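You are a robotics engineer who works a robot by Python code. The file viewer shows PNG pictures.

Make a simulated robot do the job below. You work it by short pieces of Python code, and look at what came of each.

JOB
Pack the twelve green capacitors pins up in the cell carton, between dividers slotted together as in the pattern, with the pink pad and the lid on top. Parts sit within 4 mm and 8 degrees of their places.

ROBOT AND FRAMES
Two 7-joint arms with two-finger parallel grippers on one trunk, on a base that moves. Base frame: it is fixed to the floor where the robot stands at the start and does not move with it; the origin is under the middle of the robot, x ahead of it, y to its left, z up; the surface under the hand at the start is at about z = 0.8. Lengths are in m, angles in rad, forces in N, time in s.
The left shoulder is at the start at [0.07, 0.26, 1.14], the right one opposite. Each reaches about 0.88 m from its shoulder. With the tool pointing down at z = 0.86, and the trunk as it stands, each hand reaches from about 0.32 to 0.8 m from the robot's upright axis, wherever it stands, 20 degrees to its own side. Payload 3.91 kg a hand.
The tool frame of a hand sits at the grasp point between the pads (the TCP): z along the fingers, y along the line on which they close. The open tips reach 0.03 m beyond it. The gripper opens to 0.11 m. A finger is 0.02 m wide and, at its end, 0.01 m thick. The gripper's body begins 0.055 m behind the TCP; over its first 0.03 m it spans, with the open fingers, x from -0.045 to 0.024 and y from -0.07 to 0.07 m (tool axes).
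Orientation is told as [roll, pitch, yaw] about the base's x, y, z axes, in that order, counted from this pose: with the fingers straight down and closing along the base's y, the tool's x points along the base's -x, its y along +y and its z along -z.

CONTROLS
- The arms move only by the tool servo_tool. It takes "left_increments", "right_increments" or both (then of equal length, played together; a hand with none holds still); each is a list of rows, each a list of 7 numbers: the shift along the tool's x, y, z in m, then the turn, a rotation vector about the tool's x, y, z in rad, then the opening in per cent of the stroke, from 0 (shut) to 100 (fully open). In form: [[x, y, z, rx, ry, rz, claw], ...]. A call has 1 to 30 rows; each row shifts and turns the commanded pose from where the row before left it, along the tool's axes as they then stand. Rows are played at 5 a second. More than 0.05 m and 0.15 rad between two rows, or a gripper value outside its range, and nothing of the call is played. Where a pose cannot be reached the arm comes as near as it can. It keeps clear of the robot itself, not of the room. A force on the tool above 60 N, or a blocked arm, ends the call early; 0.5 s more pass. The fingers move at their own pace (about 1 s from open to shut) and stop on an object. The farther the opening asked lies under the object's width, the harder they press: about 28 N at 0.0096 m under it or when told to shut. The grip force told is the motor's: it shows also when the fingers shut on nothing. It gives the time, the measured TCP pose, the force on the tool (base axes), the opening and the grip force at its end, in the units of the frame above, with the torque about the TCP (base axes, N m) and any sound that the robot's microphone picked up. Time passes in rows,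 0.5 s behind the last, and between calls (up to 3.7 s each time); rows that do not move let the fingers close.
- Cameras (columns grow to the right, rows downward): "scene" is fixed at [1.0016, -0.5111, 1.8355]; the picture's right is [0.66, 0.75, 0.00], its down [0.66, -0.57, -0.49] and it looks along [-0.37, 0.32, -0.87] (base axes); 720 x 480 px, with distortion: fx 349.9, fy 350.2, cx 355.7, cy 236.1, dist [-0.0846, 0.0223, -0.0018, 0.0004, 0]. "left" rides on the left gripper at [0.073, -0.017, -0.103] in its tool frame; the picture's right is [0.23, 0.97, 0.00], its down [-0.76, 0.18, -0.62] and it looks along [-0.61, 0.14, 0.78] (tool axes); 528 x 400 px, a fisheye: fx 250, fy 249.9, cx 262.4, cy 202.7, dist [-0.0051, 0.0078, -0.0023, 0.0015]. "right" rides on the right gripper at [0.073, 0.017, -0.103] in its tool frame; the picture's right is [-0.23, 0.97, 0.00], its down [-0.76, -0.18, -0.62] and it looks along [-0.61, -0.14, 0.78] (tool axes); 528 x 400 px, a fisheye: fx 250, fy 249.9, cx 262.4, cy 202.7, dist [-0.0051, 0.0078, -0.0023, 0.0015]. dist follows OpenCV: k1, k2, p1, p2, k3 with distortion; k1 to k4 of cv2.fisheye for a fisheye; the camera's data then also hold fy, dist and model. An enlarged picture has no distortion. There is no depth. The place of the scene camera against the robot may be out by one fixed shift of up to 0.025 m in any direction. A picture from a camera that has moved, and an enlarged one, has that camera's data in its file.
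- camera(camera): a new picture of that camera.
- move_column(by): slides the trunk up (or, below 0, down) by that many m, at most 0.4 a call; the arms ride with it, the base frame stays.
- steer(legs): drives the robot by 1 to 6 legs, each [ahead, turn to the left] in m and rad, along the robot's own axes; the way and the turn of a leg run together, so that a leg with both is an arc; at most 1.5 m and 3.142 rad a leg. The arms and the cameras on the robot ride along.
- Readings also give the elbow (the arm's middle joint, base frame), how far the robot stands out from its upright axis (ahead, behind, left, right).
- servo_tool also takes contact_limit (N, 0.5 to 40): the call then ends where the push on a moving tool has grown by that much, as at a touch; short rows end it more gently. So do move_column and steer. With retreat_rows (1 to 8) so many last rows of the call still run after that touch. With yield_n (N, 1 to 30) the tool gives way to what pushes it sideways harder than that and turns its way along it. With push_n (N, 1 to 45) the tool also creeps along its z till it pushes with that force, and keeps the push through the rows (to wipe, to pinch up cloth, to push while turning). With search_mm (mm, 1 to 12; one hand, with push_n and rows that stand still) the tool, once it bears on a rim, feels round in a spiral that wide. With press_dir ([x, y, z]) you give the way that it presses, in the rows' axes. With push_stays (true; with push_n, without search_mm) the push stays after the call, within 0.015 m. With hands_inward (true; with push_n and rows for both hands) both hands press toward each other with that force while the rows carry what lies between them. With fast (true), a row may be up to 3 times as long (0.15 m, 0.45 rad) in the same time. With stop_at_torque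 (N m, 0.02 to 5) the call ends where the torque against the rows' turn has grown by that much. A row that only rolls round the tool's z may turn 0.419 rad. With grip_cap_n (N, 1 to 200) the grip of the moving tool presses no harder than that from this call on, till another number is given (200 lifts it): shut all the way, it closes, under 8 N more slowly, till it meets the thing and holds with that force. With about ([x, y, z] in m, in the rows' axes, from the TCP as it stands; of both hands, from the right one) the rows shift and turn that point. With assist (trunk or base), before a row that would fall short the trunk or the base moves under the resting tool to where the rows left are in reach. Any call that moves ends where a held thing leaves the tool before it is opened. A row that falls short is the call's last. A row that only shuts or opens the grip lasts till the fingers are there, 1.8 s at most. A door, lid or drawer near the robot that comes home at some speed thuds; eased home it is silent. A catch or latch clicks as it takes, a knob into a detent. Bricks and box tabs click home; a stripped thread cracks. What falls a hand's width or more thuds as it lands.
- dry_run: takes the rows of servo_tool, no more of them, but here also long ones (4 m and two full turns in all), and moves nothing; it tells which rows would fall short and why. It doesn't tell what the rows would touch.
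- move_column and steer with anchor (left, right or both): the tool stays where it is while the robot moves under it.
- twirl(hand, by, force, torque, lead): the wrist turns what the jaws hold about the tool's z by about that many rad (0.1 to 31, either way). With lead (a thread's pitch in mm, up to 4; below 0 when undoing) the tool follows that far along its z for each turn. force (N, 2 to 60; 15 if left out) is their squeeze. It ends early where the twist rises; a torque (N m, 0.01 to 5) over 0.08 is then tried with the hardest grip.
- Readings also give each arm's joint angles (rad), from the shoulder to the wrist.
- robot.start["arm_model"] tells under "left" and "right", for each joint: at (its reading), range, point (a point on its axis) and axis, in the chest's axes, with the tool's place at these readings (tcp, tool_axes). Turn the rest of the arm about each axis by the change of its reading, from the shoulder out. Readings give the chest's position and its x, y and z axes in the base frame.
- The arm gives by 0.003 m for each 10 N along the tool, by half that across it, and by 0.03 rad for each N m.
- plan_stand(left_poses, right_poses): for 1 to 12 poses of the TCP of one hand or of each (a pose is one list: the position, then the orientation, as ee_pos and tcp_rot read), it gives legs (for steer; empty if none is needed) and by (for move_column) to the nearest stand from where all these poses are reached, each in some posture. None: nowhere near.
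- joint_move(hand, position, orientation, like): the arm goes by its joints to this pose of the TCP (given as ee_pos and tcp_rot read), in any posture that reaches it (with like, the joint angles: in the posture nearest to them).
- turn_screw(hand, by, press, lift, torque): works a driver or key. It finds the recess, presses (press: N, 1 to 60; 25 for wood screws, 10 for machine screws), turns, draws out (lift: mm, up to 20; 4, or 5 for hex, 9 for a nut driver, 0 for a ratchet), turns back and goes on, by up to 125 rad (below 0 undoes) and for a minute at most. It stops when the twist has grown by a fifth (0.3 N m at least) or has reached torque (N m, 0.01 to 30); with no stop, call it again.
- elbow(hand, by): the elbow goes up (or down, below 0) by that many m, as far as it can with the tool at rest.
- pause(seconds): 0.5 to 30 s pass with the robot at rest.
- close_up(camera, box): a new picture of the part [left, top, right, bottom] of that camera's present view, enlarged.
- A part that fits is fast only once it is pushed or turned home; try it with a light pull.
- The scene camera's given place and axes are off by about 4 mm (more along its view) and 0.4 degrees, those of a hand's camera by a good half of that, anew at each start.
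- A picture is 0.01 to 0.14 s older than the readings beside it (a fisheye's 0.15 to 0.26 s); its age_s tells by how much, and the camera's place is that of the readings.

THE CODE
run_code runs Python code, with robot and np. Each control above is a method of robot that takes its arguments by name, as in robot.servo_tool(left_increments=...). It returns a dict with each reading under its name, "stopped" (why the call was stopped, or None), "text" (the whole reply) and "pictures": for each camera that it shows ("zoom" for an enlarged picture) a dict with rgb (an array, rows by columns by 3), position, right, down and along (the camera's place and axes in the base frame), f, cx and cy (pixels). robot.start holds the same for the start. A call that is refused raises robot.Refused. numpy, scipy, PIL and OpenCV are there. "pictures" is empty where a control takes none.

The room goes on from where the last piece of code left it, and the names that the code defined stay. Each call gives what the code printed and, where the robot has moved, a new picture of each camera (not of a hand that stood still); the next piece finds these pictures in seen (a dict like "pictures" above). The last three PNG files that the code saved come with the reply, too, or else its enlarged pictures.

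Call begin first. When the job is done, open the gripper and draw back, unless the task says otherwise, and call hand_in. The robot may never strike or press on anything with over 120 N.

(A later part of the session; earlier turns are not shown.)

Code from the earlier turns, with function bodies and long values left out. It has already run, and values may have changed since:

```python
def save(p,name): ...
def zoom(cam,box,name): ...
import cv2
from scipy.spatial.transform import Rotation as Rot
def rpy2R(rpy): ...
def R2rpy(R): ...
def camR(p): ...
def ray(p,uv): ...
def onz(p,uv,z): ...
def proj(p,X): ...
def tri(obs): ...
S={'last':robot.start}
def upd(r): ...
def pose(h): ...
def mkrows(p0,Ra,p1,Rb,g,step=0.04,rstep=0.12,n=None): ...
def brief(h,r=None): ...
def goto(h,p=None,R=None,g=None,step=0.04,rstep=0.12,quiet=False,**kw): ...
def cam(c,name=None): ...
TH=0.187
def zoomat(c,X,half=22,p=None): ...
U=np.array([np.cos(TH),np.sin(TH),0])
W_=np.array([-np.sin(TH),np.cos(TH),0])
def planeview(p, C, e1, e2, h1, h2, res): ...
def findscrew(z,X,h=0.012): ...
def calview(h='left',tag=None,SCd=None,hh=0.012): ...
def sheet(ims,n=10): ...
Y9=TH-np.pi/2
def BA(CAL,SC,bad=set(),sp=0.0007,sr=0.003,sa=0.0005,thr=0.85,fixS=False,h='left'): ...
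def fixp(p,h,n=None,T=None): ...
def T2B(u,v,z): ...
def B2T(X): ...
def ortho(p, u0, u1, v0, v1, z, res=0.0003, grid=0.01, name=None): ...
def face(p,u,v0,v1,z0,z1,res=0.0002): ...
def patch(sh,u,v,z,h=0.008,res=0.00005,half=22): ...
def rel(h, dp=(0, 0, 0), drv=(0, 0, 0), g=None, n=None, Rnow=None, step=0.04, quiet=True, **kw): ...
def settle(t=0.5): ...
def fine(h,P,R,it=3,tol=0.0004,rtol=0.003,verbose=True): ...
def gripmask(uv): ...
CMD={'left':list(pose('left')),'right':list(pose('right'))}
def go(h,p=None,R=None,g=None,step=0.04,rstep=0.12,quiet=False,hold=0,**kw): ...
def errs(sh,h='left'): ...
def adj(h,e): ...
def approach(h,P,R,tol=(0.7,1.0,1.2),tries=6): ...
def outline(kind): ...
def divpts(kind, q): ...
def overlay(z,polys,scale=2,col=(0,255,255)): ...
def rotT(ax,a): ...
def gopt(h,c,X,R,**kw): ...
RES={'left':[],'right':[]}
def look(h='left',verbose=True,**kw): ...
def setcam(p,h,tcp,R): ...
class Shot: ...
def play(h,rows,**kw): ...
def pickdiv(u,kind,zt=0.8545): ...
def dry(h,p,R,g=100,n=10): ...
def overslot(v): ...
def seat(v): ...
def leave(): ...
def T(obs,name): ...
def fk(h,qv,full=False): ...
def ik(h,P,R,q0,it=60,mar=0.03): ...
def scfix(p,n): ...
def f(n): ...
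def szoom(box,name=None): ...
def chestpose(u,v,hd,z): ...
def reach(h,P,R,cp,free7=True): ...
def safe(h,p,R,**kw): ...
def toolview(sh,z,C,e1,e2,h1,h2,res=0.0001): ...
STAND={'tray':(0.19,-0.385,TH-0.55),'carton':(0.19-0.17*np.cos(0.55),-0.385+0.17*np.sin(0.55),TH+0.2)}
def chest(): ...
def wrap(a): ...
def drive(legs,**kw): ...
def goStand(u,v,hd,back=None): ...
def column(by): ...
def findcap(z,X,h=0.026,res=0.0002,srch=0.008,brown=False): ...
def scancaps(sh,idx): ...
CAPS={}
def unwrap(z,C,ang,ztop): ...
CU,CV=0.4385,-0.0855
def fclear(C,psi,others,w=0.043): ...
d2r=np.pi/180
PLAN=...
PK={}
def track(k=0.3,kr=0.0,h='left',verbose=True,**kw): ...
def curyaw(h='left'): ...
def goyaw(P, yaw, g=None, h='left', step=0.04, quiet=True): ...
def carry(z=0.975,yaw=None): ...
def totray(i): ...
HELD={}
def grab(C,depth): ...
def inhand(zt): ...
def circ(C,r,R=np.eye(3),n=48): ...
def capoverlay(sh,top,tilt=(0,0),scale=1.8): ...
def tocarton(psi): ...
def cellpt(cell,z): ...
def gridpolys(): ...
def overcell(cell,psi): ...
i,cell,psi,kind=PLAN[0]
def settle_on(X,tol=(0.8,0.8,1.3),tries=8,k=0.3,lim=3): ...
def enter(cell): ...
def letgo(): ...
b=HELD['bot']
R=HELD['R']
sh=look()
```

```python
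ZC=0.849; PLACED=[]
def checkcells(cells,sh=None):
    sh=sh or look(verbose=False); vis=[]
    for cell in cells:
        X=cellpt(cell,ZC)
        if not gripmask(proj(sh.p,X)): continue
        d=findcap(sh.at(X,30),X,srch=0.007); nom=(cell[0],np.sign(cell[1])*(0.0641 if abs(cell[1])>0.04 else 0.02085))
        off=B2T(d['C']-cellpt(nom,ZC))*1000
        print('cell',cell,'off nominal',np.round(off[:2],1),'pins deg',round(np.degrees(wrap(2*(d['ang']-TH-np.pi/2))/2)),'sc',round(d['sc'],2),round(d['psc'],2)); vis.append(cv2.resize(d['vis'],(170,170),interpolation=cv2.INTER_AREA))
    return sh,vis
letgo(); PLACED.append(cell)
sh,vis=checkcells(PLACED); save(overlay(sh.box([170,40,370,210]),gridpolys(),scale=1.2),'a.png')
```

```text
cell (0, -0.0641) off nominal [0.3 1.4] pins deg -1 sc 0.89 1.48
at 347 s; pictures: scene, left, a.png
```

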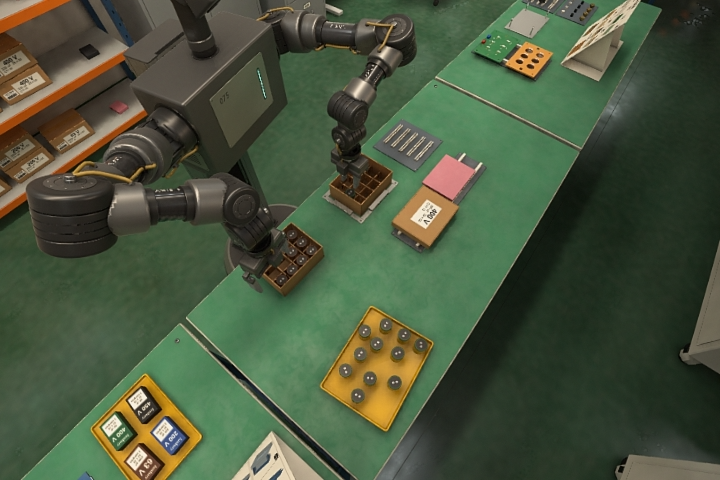

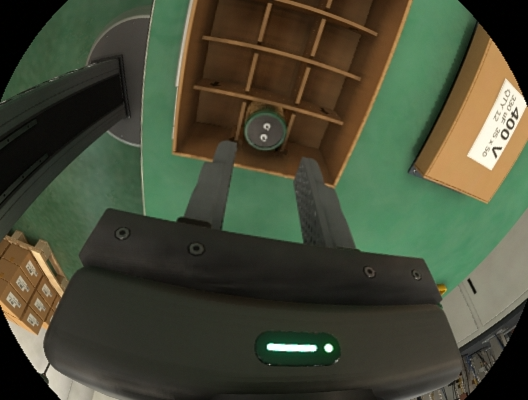

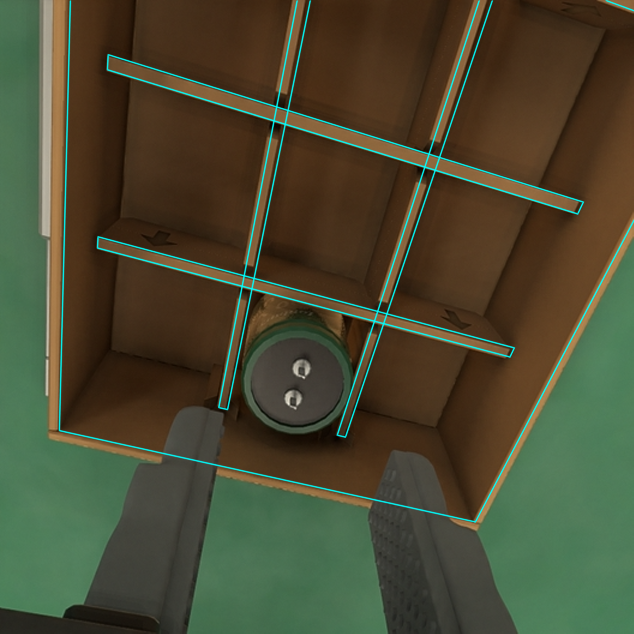

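```python
def fetch(n):
    i,cell,psi,kind=PLAN[n]; C=CAPS[i]['C']
    c0,h0=chest(); Ct=B2T(C); hd=TH+np.arctan2(Ct[1]+0.385,Ct[0]-0.19)-0.47
    go('left',np.r_[CMD['left'][0][:2],0.975],quiet=True,g=39)
    yaw=TH+PK[i]
    carry(yaw=min(yaw-hd,-0.3)+h0); totray(i)
    goyaw(np.r_[C[:2],0.96],yaw,g=39); track(0.4,0.3)
    safe('left',np.r_[C[:2],0.90],CMD['left'][1],step=0.025,quiet=True); sh=track(0.4)
    d=findcap(sh.at(C,35),C); print('seen off',np.round(B2T(d['C']-C)*1000,1),round(d['sc'],2),round(d['psc'],2))
    if d['sc']<0.7 or np.linalg.norm(d['C']-C)>0.004: raise RuntimeError('cap not where expected')
    d=grab((d['C']+C)/2,0.009 if kind=='full' else 0.0075)
    if d['sc']<0.7: raise RuntimeError('bad in-hand')
    HELD['bot']=HELD['top']+[0,0,0.0485]
def place(n):
    i,cell,psi,kind=PLAN[n]
    tocarton(psi); sh=overcell(cell,psi)
    X=sh.tcp+sh.R@HELD['top']; d=findcap(sh.at(X,42),X,srch=0.006); mv=np.linalg.norm(d['C']-X); print('moved in hand mm',round(mv*1000,1))
    if mv>0.0012: raise RuntimeError('shifted in hand')
    enter(cell); b=HELD['bot']; R=HELD['R']; tipup=b[2]-0.03
    zb={'full':0.8012,'mid':0.8535-tipup,'rim':0.8700-tipup}[kind]
    gopt('left',b,cellpt(cell,zb+0.004),R,step=0.005,contact_limit=4,quiet=True)
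    if S['last']['stopped']: raise RuntimeError('stopped in cell')
    for k in range(3):
        sh,ok=settle_on(cellpt(cell,zb),tol=(0.9,0.9,1.4),lim=2.5); off=B2T(sh.tcp+sh.R@b-cellpt(cell,zb))*1000
        if np.hypot(*off[:2])<1.5 and (kind=='full' or ok): break
        gopt('left',b,cellpt(cell,zb+0.004),R,step=0.004,quiet=True)
    else: raise RuntimeError('not settled')
    print('release: bottom z',round((sh.tcp+sh.R@b)[2],4),'off',np.round(off,1))
    letgo(); PLACED.append(cell)
    sh,vis=checkcells([cell]); save(overlay(sh.box([170,40,370,210]),gridpolys(),scale=1.2),'a.png')
fetch(1); place(1)
```

```text
drove [[0.0, -0.754], [0.165, 0.0], [0.0, -0.272]] -> T [ 0.1921 -0.3856  1.2216] hd-TH -0.823 read [0.2602, -0.3425, -0.635] stopped None
  look [] err [ 1.5  4.9  0.9 -3.8  2.9  0.7] F [-1.0, 0.5, 0.2] T [0.0, -0.02, -0.04]
  look [] err [ 1.  -0.5 -1.7 -3.2  1.8  1. ] F [0.1, -0.7, 0.3] T [-0.03, 0.0, -0.02]
seen off [ 0.4 -0.3  0. ] 0.97 1.52
  look [] err [ 0.6  0.4 -0.  -3.   2.2  0.9] F [-0.5, -0.1, 0.9] T [-0.01, 0.02, -0.01]
  look [] err [-0.   2.2  1.4 -2.8  2.3  1.3] F [0.6, -0.7, 0.0] T [0.02, 0.01, -0.01]
  look [] err [ 0.9 -0.9  0.3 -2.2  1.6  1. ] F [0.9, -0.4, -0.4] T [0.02, 0.0, 0.02]
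left t 363.7 pos [ 0.9545 -0.4647  0.871 ] rot [ 0.003 -0.004 -2.757] F [-0.1, 1.2, 0.9] T [0.02, 0.01, -0.02] w 0.0339 gf 16.4 stopped: None
  look [] err [ 0.7 -0.7  0.1 -2.2  1.6  1. ] F [-0.2, 0.8, 0.7] T [-0.03, 0.01, 0.01]
  look ['c1'] err [ 1.5  1.2  0.1 -2.5  2.  -1.6] F [0.4, -0.4, 0.0] T [0.0, 0.0, -0.03]
in hand mm [-0.8 -0.1 21.1] scores 0.97 1.74 pins to hand deg 0.1 w 0.0339 Fz [0.02, -0.01, -0.28]
drove [[0.0, 0.279], [-0.171, 0.0], [0.0, 0.744]] -> T [ 0.0463 -0.2968  1.224 ] hd-TH 0.204 read [0.0988, -0.281, 0.39] stopped None
  look ['c2', 'c3', 'r3'] err [ 2.6  2.1  1.   3.3  2.  -0.8] F [-0.4, 0.5, -0.6] T [0.0, -0.01, -0.01]
  look ['c2', 'c3', 'r3'] err [ 0.1  0.8  0.4  3.5  2.  -0.7] F [0.4, -0.1, -1.2] T [-0.01, -0.02, 0.01]
  look ['c2', 'c3', 'r3'] err [-1.   0.8  0.3  2.8  1.9 -1.2] F [0.4, 0.5, -0.7] T [0.0, 0.01, -0.03]
bottom off cell mm [-1.1  1.   0.3]
moved in hand mm 0.2
   off [-0.2  0.4  0. ] 3 [-0.2, -0.09, -0.36]
left t 383.5 pos [0.4326 0.0628 0.8716] rot [-0.003  0.003 -1.384] F [-0.5, -0.1, -0.6] T [-0.03, 0.01, 0.01] w 0.0339 gf 16.1 stopped: stopped in row 1 (left hand): the force on the tool changed by as much as was asked; the commanded pose now lies on the row's line, as far along as the tool got
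   off [-1.2  1.3  0.3] 3 [-0.02, -0.2, -0.72]
left t 385.6 pos [0.4335 0.0624 0.8701] rot [-0.003  0.002 -1.384] F [-0.7, 0.0, 0.0] T [-0.02, 0.0, 0.05] w 0.0339 gf 16.3 stopped: stopped in row 1 (left hand): the force on the tool changed by as much as was asked; the commanded pose now lies on the row's line, as far along as the tool got
   off [-1.4  1.9  0.2] 3 [0.27, -0.2, -0.06]
   off [-0.4  1.6  0.8] 3 [0.24, 0.18, -0.6]
left t 389.6 pos [0.4337 0.0611 0.8706] rot [-0.003  0.003 -1.384] F [0.0, -0.3, -0.1] T [0.01, -0.03, -0.01] w 0.0339 gf 16.5 stopped: stopped in row 1 (left hand): the force on the tool changed by as much as was asked; the commanded pose now lies on the row's line, as far along as the tool got
   off [-1.1  0.6  0.2] 3 [-0.43, 0.11, -0.38]
release: bottom z 0.8014 off [-1.1  0.6  0.2]
cell (0, 0.0641) off nominal [-1.3  0.7] pins deg 0 sc 0.9 1.63
at 394 s; pictures: scene, right, left, a.png
```

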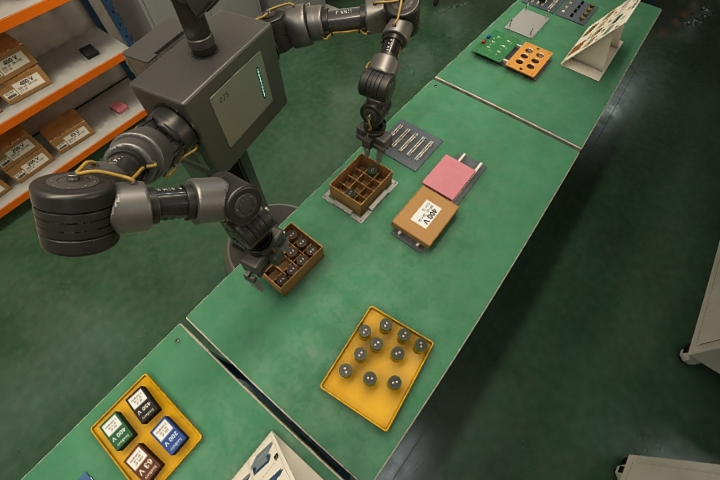

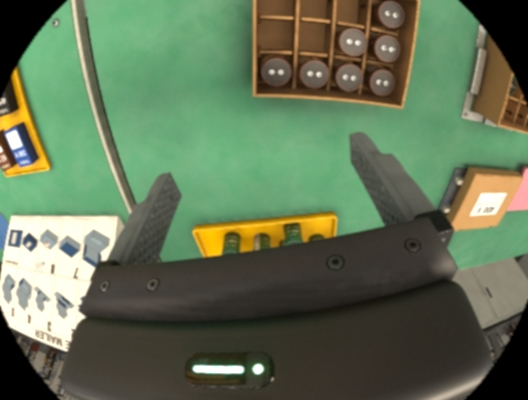

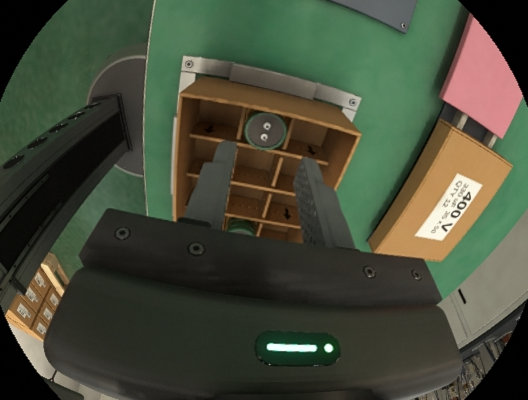

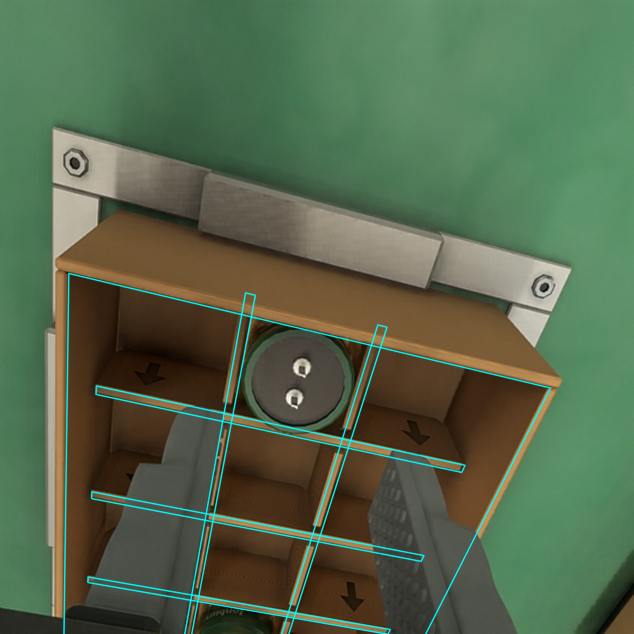

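```python
def ridge(z,A,B,nrm,w=0.003,rng_=0.003):
    # offset along nrm of a bright strip of width w that runs from A to B
    A=np.array(A);B=np.array(B); ts=np.linspace(0,1,max(5,int(np.linalg.norm(B-A)/0.001))); ds=np.arange(-rng_-w,rng_+w+1e-9,0.0001)
    X=A+ts[:,None,None]*(B-A)+ds[None,:,None]*nrm
    uv=proj(z,X.reshape(-1,3)).reshape(X.shape[:2]+(2,)).astype(np.float32)
    f=cv2.remap(z['rgb'],uv[...,0],uv[...,1],1).astype(np.float32); g=np.log(f[...,0]+10)
    m=int(round(w/2/0.0001)); idx=np.arange(2*m,len(ds)-2*m)
    cs=np.cumsum(np.c_[np.zeros(len(ts)),g],1); seg=lambda a,b_:(cs[:,idx+b_]-cs[:,idx+a])/(b_-a)
    e1=seg(-m,-m+6)-seg(-m-6,-m); e2=seg(m-6,m)-seg(m,m+6)
    s_=(np.clip(e1,0,0.4)+np.clip(e2,0,0.4)+2*np.clip(np.minimum(e1,e2),0,0.4)).mean(0); k=s_.argmax()
    return ds[idx[k]],s_[k]
def fitgrid(sh,verbose=True):
    out={'Lu':[],'Sv':[],'Ru':[],'Rv':[]}
    segs=[]
    for a in(-0.02085,0.02085):
        for v0 in(-0.0625,-0.02085,0.02085,0.0625): segs.append(('Lu',(a,v0-0.013),(a,v0+0.013),0.8375,U))
    for b in(-0.0417,0,0.0417):
        for u0 in(-0.043,0,0.043): segs.append(('Sv',(u0-0.015,b),(u0+0.015,b),0.8375,W_))
    for a in(-0.0676,0.0676):
        for v0 in(-0.06,0,0.06): segs.append(('Ru',(a,v0-0.02),(a,v0+0.02),0.8675,U))
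    for b in(-0.0881,0.0881):
        for u0 in(-0.04,0,0.04): segs.append(('Rv',(u0-0.018,b),(u0+0.018,b),0.8675,W_))
    for k,A_,B_,zz,nrm in segs:
        A3,B3=cellpt(A_,zz),cellpt(B_,zz)
        if not(gripmask(proj(sh.p,A3)) and gripmask(proj(sh.p,B3))): continue
        d,s_=ridge(sh.around([A3,B3],10),A3,B3,nrm)
        if s_>0.45: out[k].append((round(d*1000,1),round((A_[0]+B_[0])*500),round((A_[1]+B_[1])*500)))
    if verbose:
        for k in out: print(k,[(float(a),b,c_) for a,b,c_ in out[k]])
    return {k:(np.median([x[0] for x in v])/1000 if v else None) for k,v in out.items()}
goyaw(T2B(0.44,-0.0855,0.975),TH-np.pi,g=100); sh=track(); print(fitgrid(sh)); checkcells(PLACED,sh)
goyaw(T2B(0.44,-0.06,0.975),Y9,g=100); sh=track(); print(fitgrid(sh)); checkcells(PLACED,sh)
save(np.zeros((8,8,3),np.uint8),'a.png')
```

```text
look ['c2', 'r0', 'r1', 'c1'] err [-0.6 -0.2 -1.6  6.9  4.6  2.7] F [0.1, 0.5, 0.1] T [-0.02, 0.02, -0.01]
Lu [(0.4, -21, -62), (0.1, -21, -21), (-0.1, -21, 21), (-0.4, -21, 62), (0.6, 21, -62), (0.2, 21, -21), (-0.1, 21, 21), (-0.2, 21, 62)]
Sv [(0.9, -43, -42), (0.9, 0, -42), (0.7, 43, -42), (1.1, -43, 0), (1.2, 0, 0), (1.3, 43, 0), (1.0, -43, 42), (1.0, 0, 42), (0.9, 43, 42)]
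Ru [(0.0, -68, -60), (-0.3, -68, 0), (-0.2, -68, 60), (-0.2, 68, -60), (-0.3, 68, 0), (-0.4, 68, 60)]
Rv [(-0.2, -40, -88), (-0.2, 0, -88), (-0.1, 40, -88), (0.7, 0, 88), (0.5, 40, 88)]
{'Lu': np.float64(0.0), 'Sv': np.float64(0.001), 'Ru': np.float64(-0.00025), 'Rv': np.float64(-0.0001)}
cell (0, -0.0641) off nominal [0.5 1.7] pins deg -1 sc 0.99 1.53
cell (0, 0.0641) off nominal [-1.2  1. ] pins deg 0 sc 0.99 1.79
  look ['c2', 'c3'] err [-0.6  0.2 -1.   0.6  2.8  3.1] F [0.4, -0.4, -0.9] T [0.02, 0.01, 0.01]
Lu [(-0.7, -21, -62), (-0.8, -21, -21), (-0.9, -21, 21), (-0.8, -21, 62), (-0.3, 21, -62), (-0.8, 21, -21), (-0.9, 21, 21), (-0.9, 21, 62)]
Sv [(1.1, -43, -42), (0.7, 0, -42), (0.4, 43, -42), (1.3, -43, 0), (1.0, 0, 0), (1.0, 43, 0), (1.2, -43, 42), (1.0, 0, 42), (0.8, 43, 42)]
Ru [(-0.7, -68, -60), (-0.8, 68, -60), (-0.7, 68, 0), (-0.6, 68, 60)]
Rv [(-0.6, -40, -88), (-1.1, 0, -88), (-1.1, 40, -88), (0.1, -40, 88), (0.0, 0, 88), (0.1, 40, 88)]
{'Lu': np.float64(-0.0008), 'Sv': np.float64(0.001), 'Ru': np.float64(-0.0007), 'Rv': np.float64(-0.0003)}
cell (0, -0.0641) off nominal [-0.  1.] pins deg -1 sc 0.94 1.53
cell (0, 0.0641) off nominal [-1.3  0.7] pins deg 0 sc 0.95 1.84
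at 400 s; pictures: scene, left, a.png
```

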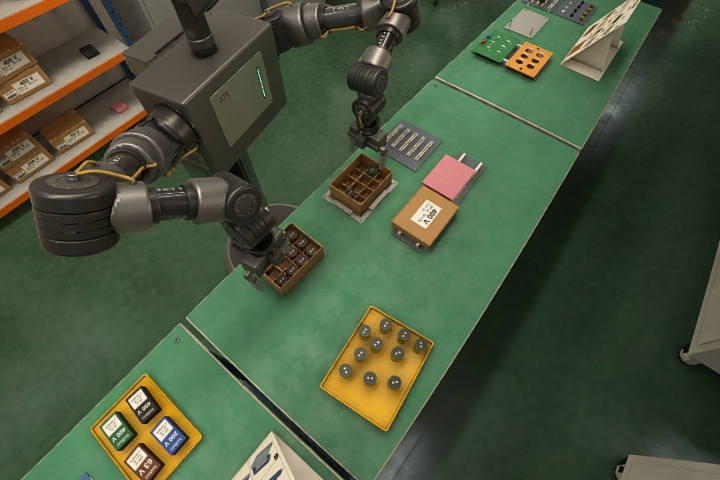

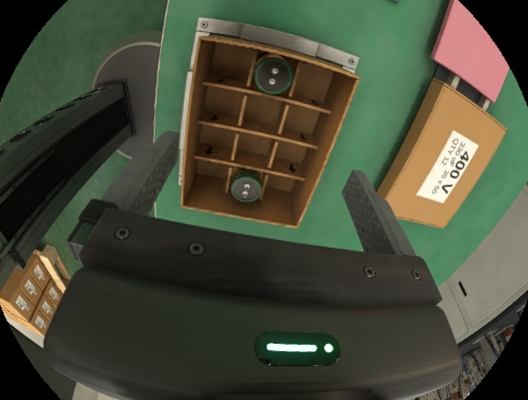

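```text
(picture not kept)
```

```python
CU=0.4380
_look=look
def look(h='left',verbose=True,**kw): return _look(h,verbose and VERB,**kw)
VERB=False
def updcarton(sh,k=0.5):
    global CU,CV
    o=fitgrid(sh,False); du=[x for x in(o['Lu'],o['Ru']) if x is not None]; dv=[x for x in(None if o['Sv'] is None else o['Sv']-0.001,o['Rv']) if x is not None]
    if du: CU+=k*np.mean(du)
    if dv: CV+=k*np.mean(dv)
    print('carton',{a:(None if b_ is None else round(b_*1000,1)) for a,b_ in o.items()},round(CU,4),round(CV,4))
def overcell(cell,psi):
    yaw=TH+psi*d2r; a=wrap(2*(TH+np.pi/2-(yaw+HELD['dang'])))/2
    if abs(a)<0.1: yaw+=a
    R=rpy2R([0,0,yaw]); b=HELD['bot']; HELD['R']=R
    goyaw(cellpt(cell,0.903)-R@b,yaw); sh=track(0.4,0.3); updcarton(sh)
    gopt('left',b,cellpt(cell,0.876),R,step=0.015,quiet=True); sh=track(0.4)
    gopt('left',b,cellpt(cell,0.846),R,step=0.008,quiet=True,contact_limit=3)
    if S['last']['stopped']: raise RuntimeError('touched')
    sh=track(0.4); print('bottom off cell mm',np.round(B2T(sh.tcp+sh.R@b-cellpt(cell,0.846))*1000,1)); return sh
def place(n,drive_=True):
    i,cell,psi,kind=PLAN[n]
    if drive_: tocarton(psi)
    sh=overcell(cell,psi)
    X=sh.tcp+sh.R@HELD['top']; d=findcap(sh.at(X,42),X,srch=0.006); mv=np.linalg.norm(d['C']-X); print('moved in hand mm',round(mv*1000,1))
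    if mv>0.0012: raise RuntimeError('shifted in hand')
    enter(cell); b=HELD['bot']; R=HELD['R']; tipup=b[2]-0.03
    zb={'full':0.8022,'mid':0.8530-tipup,'rim':0.8698-tipup}[kind]
    gopt('left',b,cellpt(cell,zb+0.004),R,step=0.005,contact_limit=4,quiet=True)
    if S['last']['stopped']: raise RuntimeError('stopped in cell')
    for k in range(4):
        sh,ok=settle_on(cellpt(cell,zb),tol=(0.9,0.9,1.4),lim=2.5); off=B2T(sh.tcp+sh.R@b-cellpt(cell,zb))*1000
        if np.hypot(*off[:2])<1.3 and (kind=='full' or ok): break
        e=RES['left'][-1].copy(); e[2:]=0; adj('left',e*0.3)
        gopt('left',b,cellpt(cell,zb+0.004),R,step=0.004,quiet=True)
    else: raise RuntimeError('not settled')
    print('release: bottom z',round((sh.tcp+sh.R@b)[2],4),'off',np.round(off,1))
    letgo(); PLACED.append(cell)
    sh,vis=checkcells([cell]); save(overlay(sh.box([170,40,370,210]),gridpolys(),scale=1.0),'a.png')
fetch(2); place(2); fetch(3); place(3)
```

```text
drove [[0.0, -0.753], [0.169, 0.0], [0.0, -0.144]] -> T [ 0.1909 -0.387   1.2213] hd-TH -0.705 read [0.2614, -0.3443, -0.522] stopped None
seen off [-0.2  0.2  0. ] 0.83 1.4
left t 417.1 pos [ 0.9941 -0.3674  0.8708] rot [ 0.001  0.002 -2.115] F [-0.9, 0.5, 0.9] T [0.02, -0.01, 0.03] w 0.0338 gf 16.6 stopped: None
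in hand mm [-2.2 -0.1 20.2] scores 0.77 1.6 pins to hand deg 0.2 w 0.0338 Fz [-0.31, 0.2, -0.65]
drove [[0.0, 0.154], [-0.173, 0.0], [0.0, 0.751]] -> T [ 0.0447 -0.2966  1.2228] hd-TH 0.212 read [0.1014, -0.2829, 0.397] stopped None
carton {'Lu': np.float64(-0.1), 'Sv': np.float64(0.8), 'Ru': np.float64(0.2), 'Rv': None} 0.438 -0.0856
bottom off cell mm [ 0.9 -0.1 -0. ]
moved in hand mm 0.3
   off [ 1.6  1.2 -0.7] 0 [0.3, 0.28, -0.65]
   off [-0.   0.6 -0.1] 0 [0.04, -0.26, -0.82]
   off [0.8 0.7 0.1] 0 [-0.07, 0.11, -0.8]
release: bottom z 0.8023 off [0.8 0.7 0.1]
cell (0, -0.0203) off nominal [0.1 1.1] pins deg 0 sc 0.94 1.5
drove [[0.0, -0.754], [0.169, 0.0], [0.0, -0.189]] -> T [ 0.1915 -0.3831  1.2213] hd-TH -0.724 read [0.2588, -0.3425, -0.539] stopped None
seen off [-0.7  0.3  0. ] 0.99 1.63
left t 458.7 pos [ 0.8785 -0.3892  0.8713] rot [ 0.001  0.008 -1.382] F [-0.8, 0.1, 0.7] T [0.01, 0.0, 0.02] w 0.0338 gf 17.1 stopped: None
in hand mm [ 0.6 -0.1 21. ] scores 0.96 1.77 pins to hand deg 0.2 w 0.0338 Fz [-0.17, 0.05, -0.5]
drove [[0.0, 0.178], [-0.169, 0.0], [0.0, 0.746]] -> T [ 0.0439 -0.296   1.2213] hd-TH 0.192 read [0.0981, -0.2782, 0.379] stopped None
carton {'Lu': np.float64(-0.1), 'Sv': np.float64(1.2), 'Ru': np.float64(0.1), 'Rv': np.float64(0.3)} 0.438 -0.0855
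bottom off cell mm [-0.1  1.4  0.6]
moved in hand mm 0.0
   off [0.3 0.9 1. ] 2 [0.2, -0.39, -0.54]
   off [0.4 1.1 0.7] 2 [0.27, 0.37, -0.87]
   off [0.1 0.4 0.1] 2 [0.19, 0.02, -1.0]
   off [-1.   0.7  0.8] 2 [0.0, -0.01, -0.18]
   off [-0.5  0.6  0.2] 2 [0.24, -0.27, -0.93]
release: bottom z 0.8024 off [-0.5  0.6  0.2]
cell (0, 0.0214) off nominal [-1.1  0.1] pins deg 0 sc 0.96 1.53
at 487 s; pictures: scene, right, left, a.png
```

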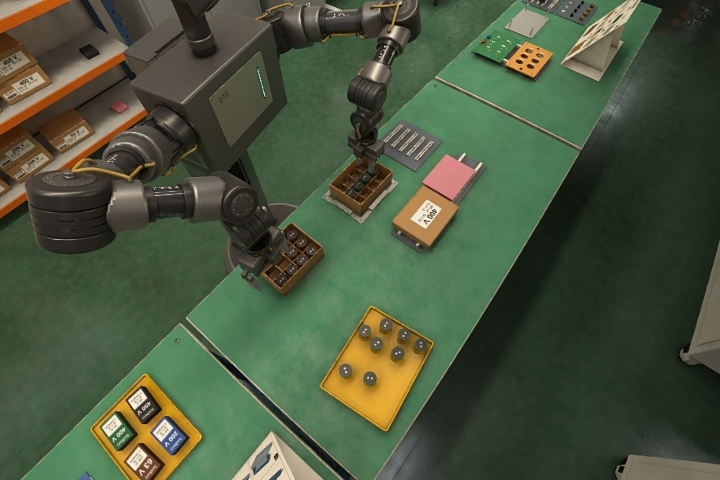

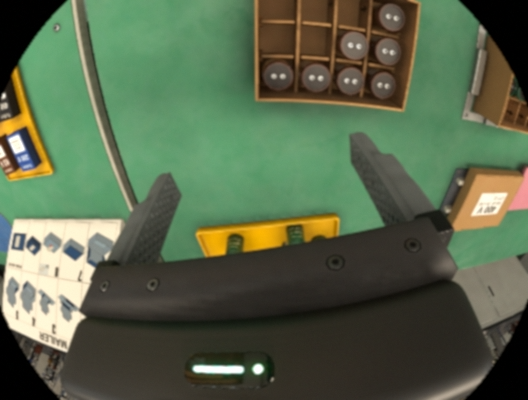

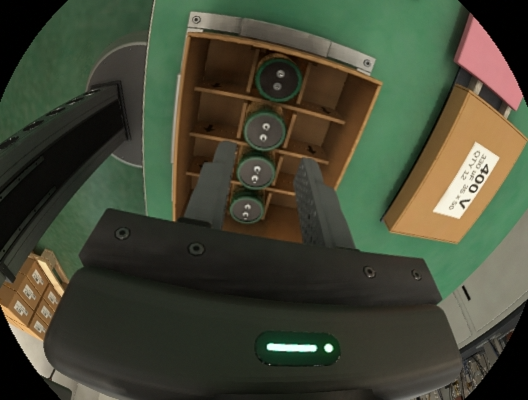

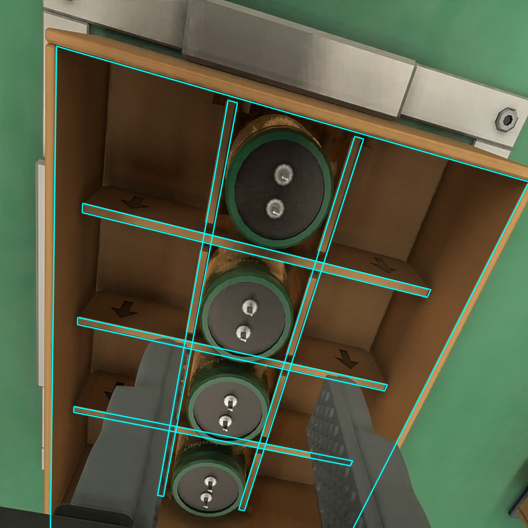

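```python
fetch(4); place(4); fetch(5); place(5)
```

```text
drove [[0.0, -0.75], [0.171, 0.0], [0.0, -0.198]] -> T [ 0.1883 -0.3858  1.2211] hd-TH -0.76 read [0.2583, -0.3447, -0.574] stopped None
seen off [-1.2  0.   0. ] 0.93 1.66
left t 504.0 pos [ 0.9426 -0.4114  0.871 ] rot [-0.002 -0.002  2.3  ] F [-0.2, -0.8, 0.5] T [0.03, 0.0, -0.03] w 0.034 gf 16.6 stopped: None
in hand mm [-0.7 -0.1 21.4] scores 0.95 1.95 pins to hand deg 89.3 w 0.034 Fz [0.17, 0.22, -0.47]
drove [[0.0, 0.206], [-0.17, 0.0], [0.0, 0.755]] -> T [ 0.0417 -0.2956  1.218 ] hd-TH 0.198 read [0.0964, -0.2806, 0.386] stopped None
carton {'Lu': np.float64(0.7), 'Sv': np.float64(1.0), 'Ru': np.float64(0.2), 'Rv': np.float64(0.7)} 0.4382 -0.0853
bottom off cell mm [-0.3  0.3  0.1]
moved in hand mm 0.0
   off [ 0.   0.1 -0.1] 4 [-0.08, 0.17, -0.65]
   off [0.4 0.2 0.5] 3 [0.1, -0.01, -0.66]
release: bottom z 0.8027 off [0.4 0.2 0.5]
cell (0.0433, -0.0203) off nominal [0.7 1. ] pins deg 1 sc 1.0 1.94
drove [[0.0, -0.738], [0.174, 0.0], [0.0, -0.28]] -> T [ 0.1922 -0.3886  1.2201] hd-TH -0.834 read [0.259, -0.3496, -0.648] stopped None
seen off [-0.5 -0.3  0. ] 0.88 1.68
left t 546.2 pos [ 0.8853 -0.4467  0.8717] rot [-0.001  0.    -1.883] F [-0.1, -0.2, 0.4] T [-0.03, -0.02, -0.02] w 0.0337 gf 18.8 stopped: None
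in hand mm [ 0.2 -0.1 20.9] scores 0.79 1.8 pins to hand deg 89.8 w 0.0337 Fz [-0.21, -0.28, -0.74]
drove [[0.0, 0.266], [-0.175, 0.0], [0.0, 0.768]] -> T [ 0.0445 -0.2937  1.2176] hd-TH 0.205 read [0.0989, -0.2809, 0.392] stopped None
carton {'Lu': np.float64(-0.3), 'Sv': np.float64(0.7), 'Ru': np.float64(-0.3), 'Rv': np.float64(-0.7)} 0.4381 -0.0856
bottom off cell mm [ 0.7  1.8 -0.7]
moved in hand mm 0.2
   off [0.2 0.5 0.4] 1 [-0.39, 0.1, -0.56]
   off [ 0.3  0.4 -0.1] 1 [-0.34, 0.15, -0.65]
release: bottom z 0.8021 off [ 0.3  0.4 -0.1]
cell (-0.0433, -0.0203) off nominal [0.4 0.5] pins deg 0 sc 0.99 1.88
at 573 s; pictures: scene, right, left, a.png
```

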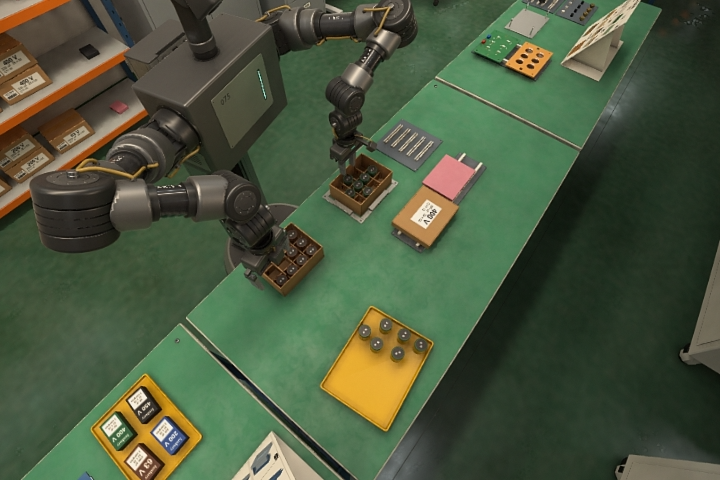

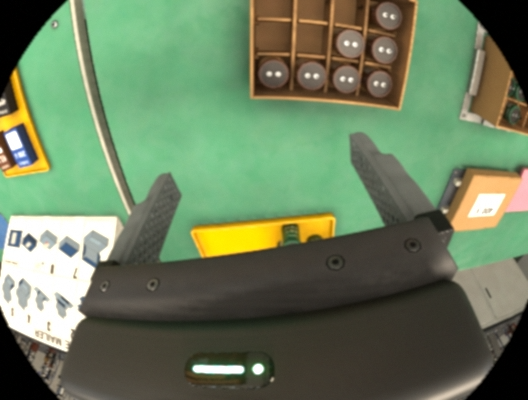

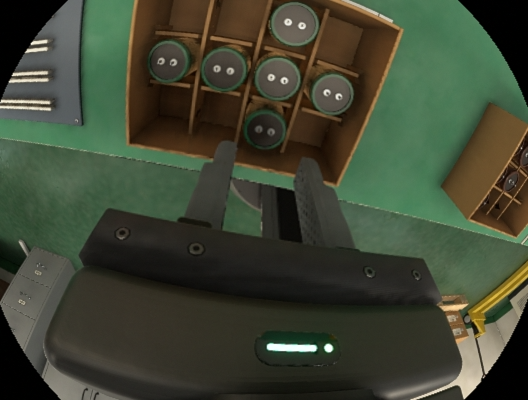

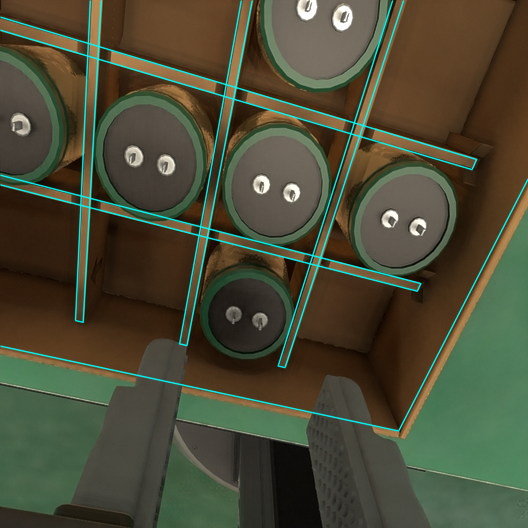

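```python
fetch(6); place(6)
```

```text
drove [[0.0, -0.756], [0.171, 0.0], [0.0, -0.059]] -> T [ 0.1928 -0.3834  1.2172] hd-TH -0.599 read [0.2596, -0.3402, -0.412] stopped None
seen off [-0.4 -0.9  0. ] 0.99 1.74
left t 588.3 pos [ 0.945  -0.3105  0.8725] rot [ 0.    -0.002  2.74 ] F [0.2, -0.3, 0.9] T [0.01, 0.02, 0.0] w 0.0336 gf 17.0 stopped: None
in hand mm [-0.5 -0.2 22.2] scores 0.99 2.02 pins to hand deg -88.0 w 0.0336 Fz [-0.29, 0.09, -0.44]
drove [[0.0, 0.069], [-0.172, 0.0], [0.0, 0.73]] -> T [ 0.0448 -0.2958  1.2173] hd-TH 0.194 read [0.0984, -0.2837, 0.389] stopped None
carton {'Lu': np.float64(0.6), 'Sv': np.float64(1.1), 'Ru': np.float64(-0.0), 'Rv': np.float64(0.2)} 0.4382 -0.0855
bottom off cell mm [-0.3  0.3 -0.4]
moved in hand mm 0.0
   off [ 0.1  0.5 -0.6] 4 [-0.42, 0.09, -0.56]
   off [-0.7 -0.3 -0. ] 3 [-0.14, 0.06, -0.94]
release: bottom z 0.8123 off [-0.7 -0.3 -0. ]
cell (0.0433, 0.0214) off nominal [0.3 0.1] pins deg -2 sc 1.0 1.95
at 611 s; pictures: scene, right, left, a.png
```

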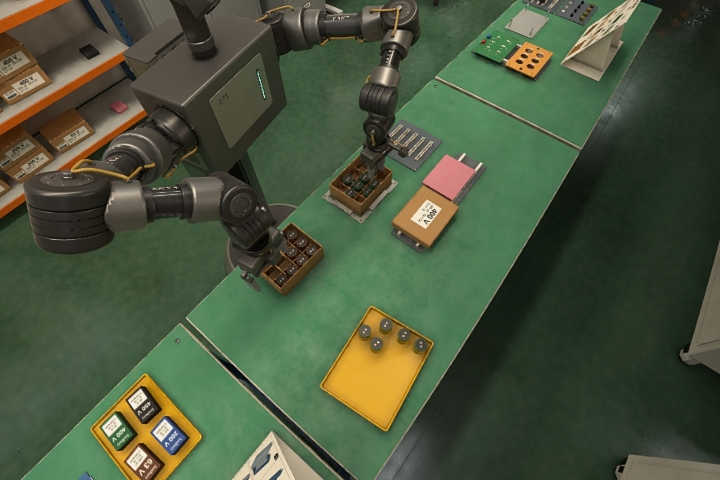

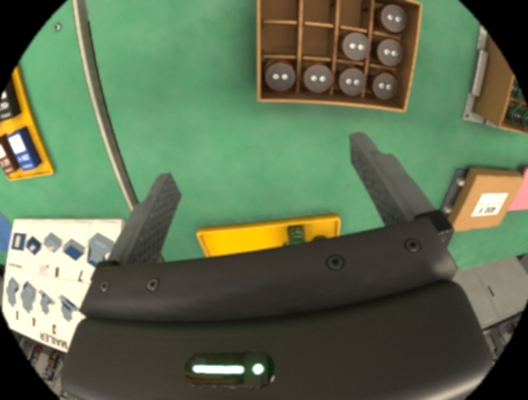

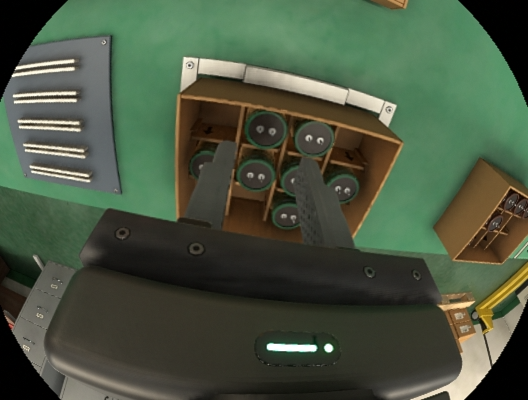

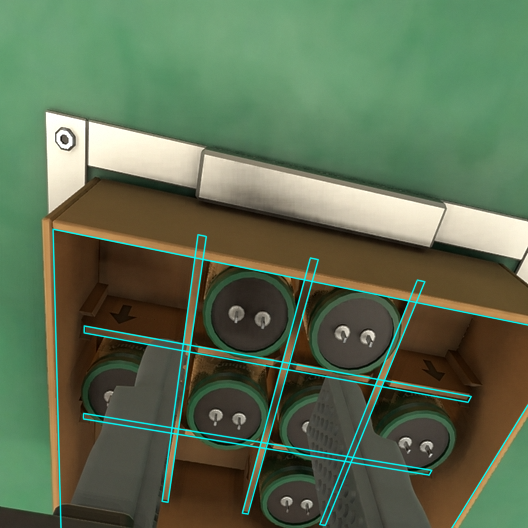

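```python
fetch(7); place(7)
def fetch(n):
    i,cell,psi,kind=PLAN[n]; C=CAPS[i]['C']
    c0,h0=chest(); Ct=B2T(C); hd=TH+np.arctan2(Ct[1]+0.385,Ct[0]-0.19)-0.47
    go('left',np.r_[CMD['left'][0][:2],0.975],quiet=True,g=39)
    yaw=TH+PK[i]
    carry(yaw=min(yaw-hd,-0.3)+h0); totray(i)
    goyaw(np.r_[C[:2],0.96],yaw,g=39); track(0.4,0.3)
    safe('left',np.r_[C[:2],0.90],CMD['left'][1],step=0.025,quiet=True); sh=track(0.4)
    d=findcap(sh.at(C,35),C); print('seen off',np.round(B2T(d['C']-C)*1000,1),round(d['sc'],2),round(d['psc'],2))
    if d['sc']<0.7 or np.linalg.norm(d['C']-C)>0.004: raise RuntimeError('cap not where expected')
    d=grab((d['C']+C)/2,0.006)
    if d['sc']<0.7: raise RuntimeError('bad in-hand')
    HELD['bot']=HELD['top']+[0,0,0.0485]
fetch(8); sh=look(); save(capoverlay(sh,HELD['top'],scale=1.0),'b.png')
```

```text
drove [[0.0, -0.74], [0.17, 0.0], [0.0, -0.101]] -> T [ 0.1899 -0.389   1.2174] hd-TH -0.663 read [0.2586, -0.3421, -0.475] stopped None
seen off [-0.3 -1.6  0. ] 1.0 1.71
left t 625.7 pos [ 0.8886 -0.3372  0.8734] rot [0.    0.    3.079] F [-0.4, 0.1, 0.6] T [0.02, -0.02, 0.02] w 0.0338 gf 16.2 stopped: None
in hand mm [-0.6 -0.2 22.6] scores 0.99 2.01 pins to hand deg -88.4 w 0.0338 Fz [-0.27, -0.03, -0.68]
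drove [[0.0, 0.095], [-0.171, 0.0], [0.0, 0.768]] -> T [ 0.0462 -0.2966  1.2161] hd-TH 0.218 read [0.0968, -0.2832, 0.402] stopped None
carton {'Lu': np.float64(0.2), 'Sv': np.float64(0.4), 'Ru': np.float64(-0.2), 'Rv': np.float64(-1.5)} 0.4382 -0.086
bottom off cell mm [-0.1  0.8 -0.5]
moved in hand mm 0.0
   off [0.5 0.5 0.3] 1 [-0.06, 0.13, -0.32]
   off [-0.2  0.1  1.8] 1 [0.16, 0.07, -0.35]
   off [0.1 0.  0.7] 1 [0.0, -0.06, -0.63]
release: bottom z 0.8126 off [0.1 0.  0.7]
cell (-0.0433, 0.0214) off nominal [-0.4  0.4] pins deg -2 sc 1.0 1.92
drove [[0.0, -0.769], [0.168, 0.0], [0.0, 0.015]] -> T [ 0.192  -0.3856  1.2205] hd-TH -0.527 read [0.2621, -0.3446, -0.343] stopped None
seen off [-0.4 -0.9  0. ] 0.98 1.68
left t 666.1 pos [ 0.9214 -0.2629  0.8757] rot [-0.002  0.001 -2.934] F [-0.1, -0.1, 0.7] T [0.04, 0.0, 0.0] w 0.0338 gf 17.1 stopped: None
in hand mm [-2.  -0.2 24.6] scores 0.97 1.79 pins to hand deg -89.9 w 0.0338 Fz [0.3, -0.02, -0.19]
at 670 s; pictures: scene, right, left, a.png, b.png
```

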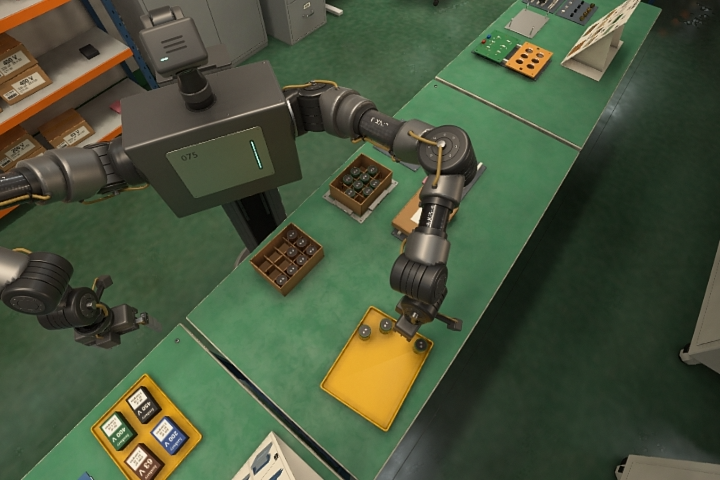

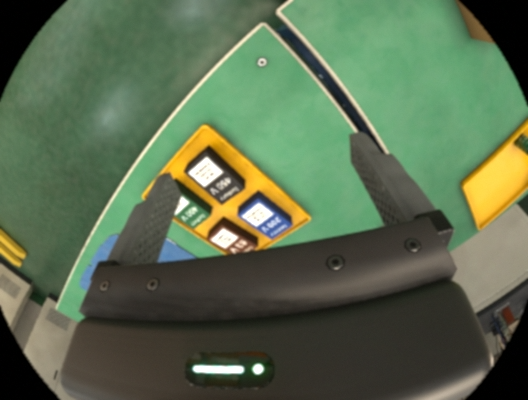

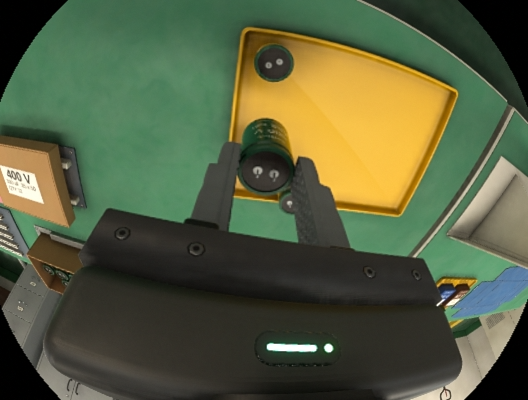

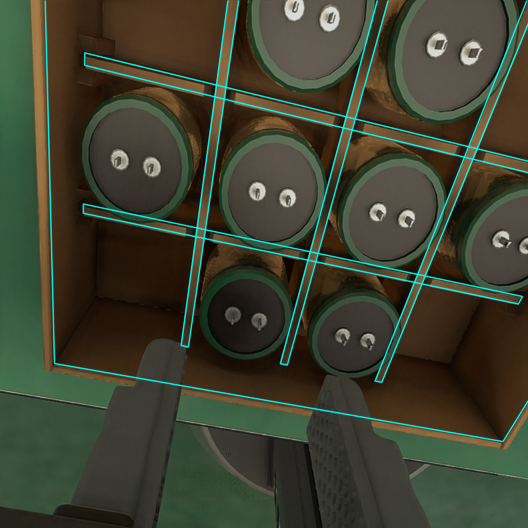

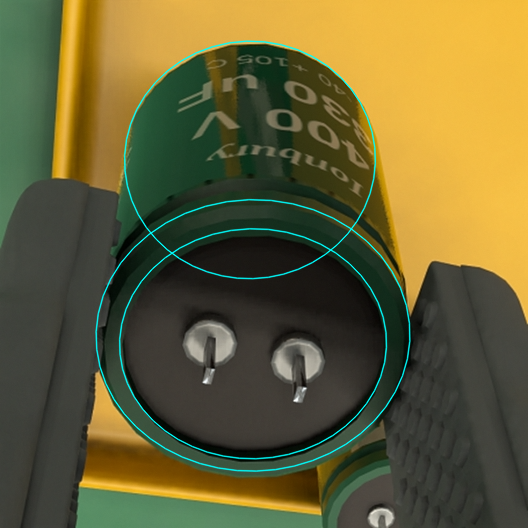

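```python
CV=-0.0857
_letgo=letgo
def letgo():
    r=go('left',g=35.5,hold=2,quiet=True); snd=[l for l in r['text'].split('\n') if 'sound' in l.lower() or 'thud' in l.lower()]
    if snd: print(snd)
    go('left',CMD['left'][0]+[0,0,0.018],step=0.006,quiet=True,contact_limit=5)
    if S['last']['stopped']: raise RuntimeError('touched on the way up')
    go('left',np.r_[CMD['left'][0][:2],0.935],step=0.02,quiet=True)
place(8)
```

```text
drove [[0.0, -0.022], [-0.171, 0.0], [0.0, 0.75]] -> T [ 0.0397 -0.2937  1.2198] hd-TH 0.2 read [0.0933, -0.2803, 0.39] stopped None
carton {'Lu': np.float64(0.4), 'Sv': np.float64(1.3), 'Ru': np.float64(-0.1), 'Rv': np.float64(1.2)} 0.4383 -0.0853
bottom off cell mm [-1.6  0.5  0.4]
moved in hand mm 0.2
   off [-1.   0.5  0.5] 4 [-0.2, 0.01, -0.46]
   off [-0.3  0.3  1. ] 4 [-0.37, 0.08, -0.6]
   off [0.6 0.2 0.8] 4 [0.05, -0.35, -0.72]
release: bottom z 0.8275 off [0.6 0.2 0.8]
cell (0.0433, -0.0641) off nominal [ 1.4 -0.3] pins deg 0 sc 0.97 1.92
at 691 s; pictures: scene, right, left, a.png
```

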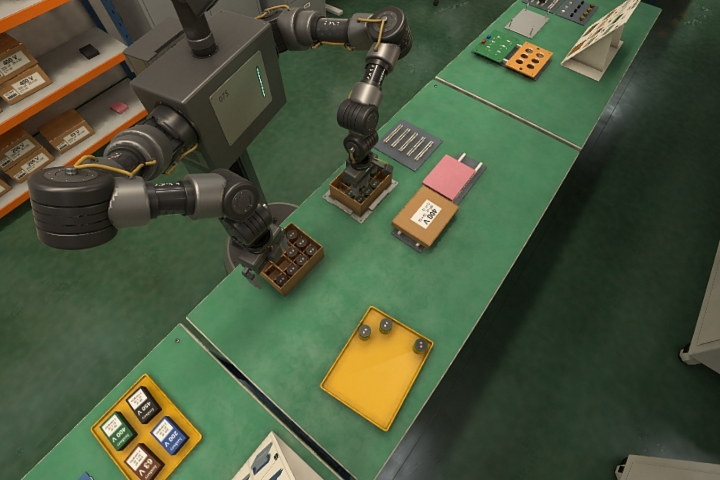

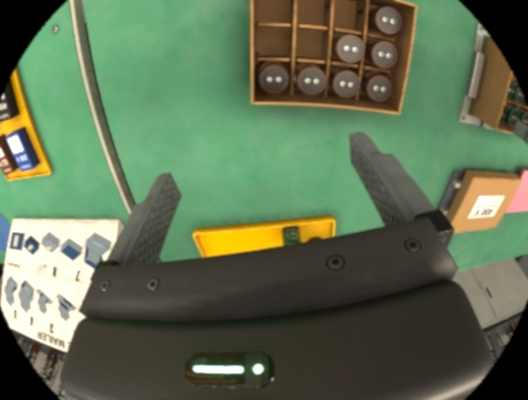

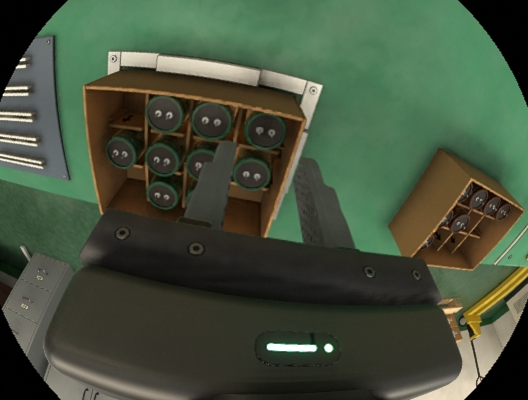

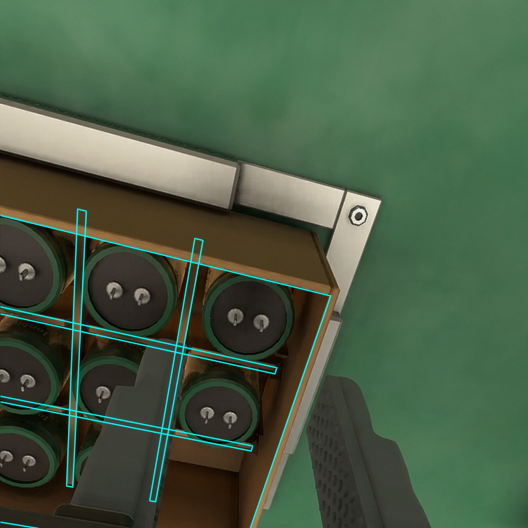

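```python
fetch(9); place(9); fetch(10); place(10)
```

```text
drove [[0.0, -0.749], [0.176, 0.0], [0.0, 0.024]] -> T [ 0.1924 -0.3829  1.2186] hd-TH -0.515 read [0.2607, -0.3413, -0.329] stopped None
seen off [-0.3 -1.6  0. ] 0.97 1.53
left t 707.8 pos [ 0.9699 -0.2486  0.8744] rot [0.001 0.001 2.339] F [-0.6, -0.6, -0.4] T [-0.01, -0.05, 0.02] w 0.0339 gf 16.8 stopped: None
in hand mm [-0.4 -0.1 23.3] scores 0.91 1.83 pins to hand deg 0.0 w 0.0339 Fz [-0.05, -0.08, -0.68]
drove [[0.0, -0.023], [-0.171, 0.0], [0.0, 0.738]] -> T [ 0.0474 -0.2964  1.2191] hd-TH 0.196 read [0.0997, -0.278, 0.381] stopped None
carton {'Lu': np.float64(-1.0), 'Sv': np.float64(0.8), 'Ru': np.float64(-0.7), 'Rv': np.float64(-0.6)} 0.4379 -0.0856
bottom off cell mm [-1.3 -0.6 -0.2]
moved in hand mm 0.2
   off [-0.6  0.8  0.2] 0 [-0.05, 0.02, -0.99]
   off [-0.6  1.6  1.2] 0 [-0.18, -0.11, 0.26]
left t 730.1 pos [ 0.4151 -0.0733  0.9012] rot [-0.005  0.    -1.38 ] F [-1.2, 0.5, 0.4] T [-0.01, 0.03, -0.04] w 0.0339 gf 16.8 stopped: stopped in row 1 (left hand): the force on the tool changed by as much as was asked; the commanded pose now lies on the row's line, as far along as the tool got
   off [-0.6  0.2  1.6] 0 [-0.1, -0.04, 0.4]
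left t 732.1 pos [ 0.4159 -0.0722  0.9008] rot [-0.003  0.    -1.381] F [0.7, -0.1, 0.3] T [0.01, 0.06, 0.03] w 0.0339 gf 16.6 stopped: stopped in row 1 (left hand): the force on the tool changed by as much as was asked; the commanded pose now lies on the row's line, as far along as the tool got
   off [0.3 1.3 0.9] 0 [0.22, -0.27, 0.59]
left t 734.2 pos [ 0.4165 -0.0734  0.8997] rot [-0.003 -0.001 -1.381] F [-1.1, 0.3, 2.4] T [-0.02, 0.11, 0.0] w 0.0339 gf 16.6 stopped: stopped in row 1 (left hand): the force on the tool changed by as much as was asked; the commanded pose now lies on the row's line, as far along as the tool got
   off [ 0.1 -0.2  0.7] 0 [-0.44, 0.34, 1.33]
left t 736.5 pos [ 0.416  -0.0722  0.9007] rot [-0.003 -0.001 -1.381] F [-0.4, -0.5, 0.5] T [0.01, 0.05, -0.01] w 0.0339 gf 16.5 stopped: stopped in row 1 (left hand): the force on the tool changed by as much as was asked; the commanded pose now lies on the row's line, as far along as the tool got
   off [0.4 1.5 0.9] 0 [0.28, 0.2, 0.4]
Traceback (most recent call last):
  File "code73", line 2, in <module>
    fetch(9); place(9); fetch(10); place(10)
              ~~~~~^^^
  File "code68", line 36, in place
    else: raise RuntimeError('not settled')
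          ^^^^^^^^^^^^^^^^^^^^^^^^^^^^^^^^^
RuntimeError: not settled
at 738 s; pictures: scene, right, left, 2129_zoom.png, 2134_zoom.png, 2135_zoom.png
```

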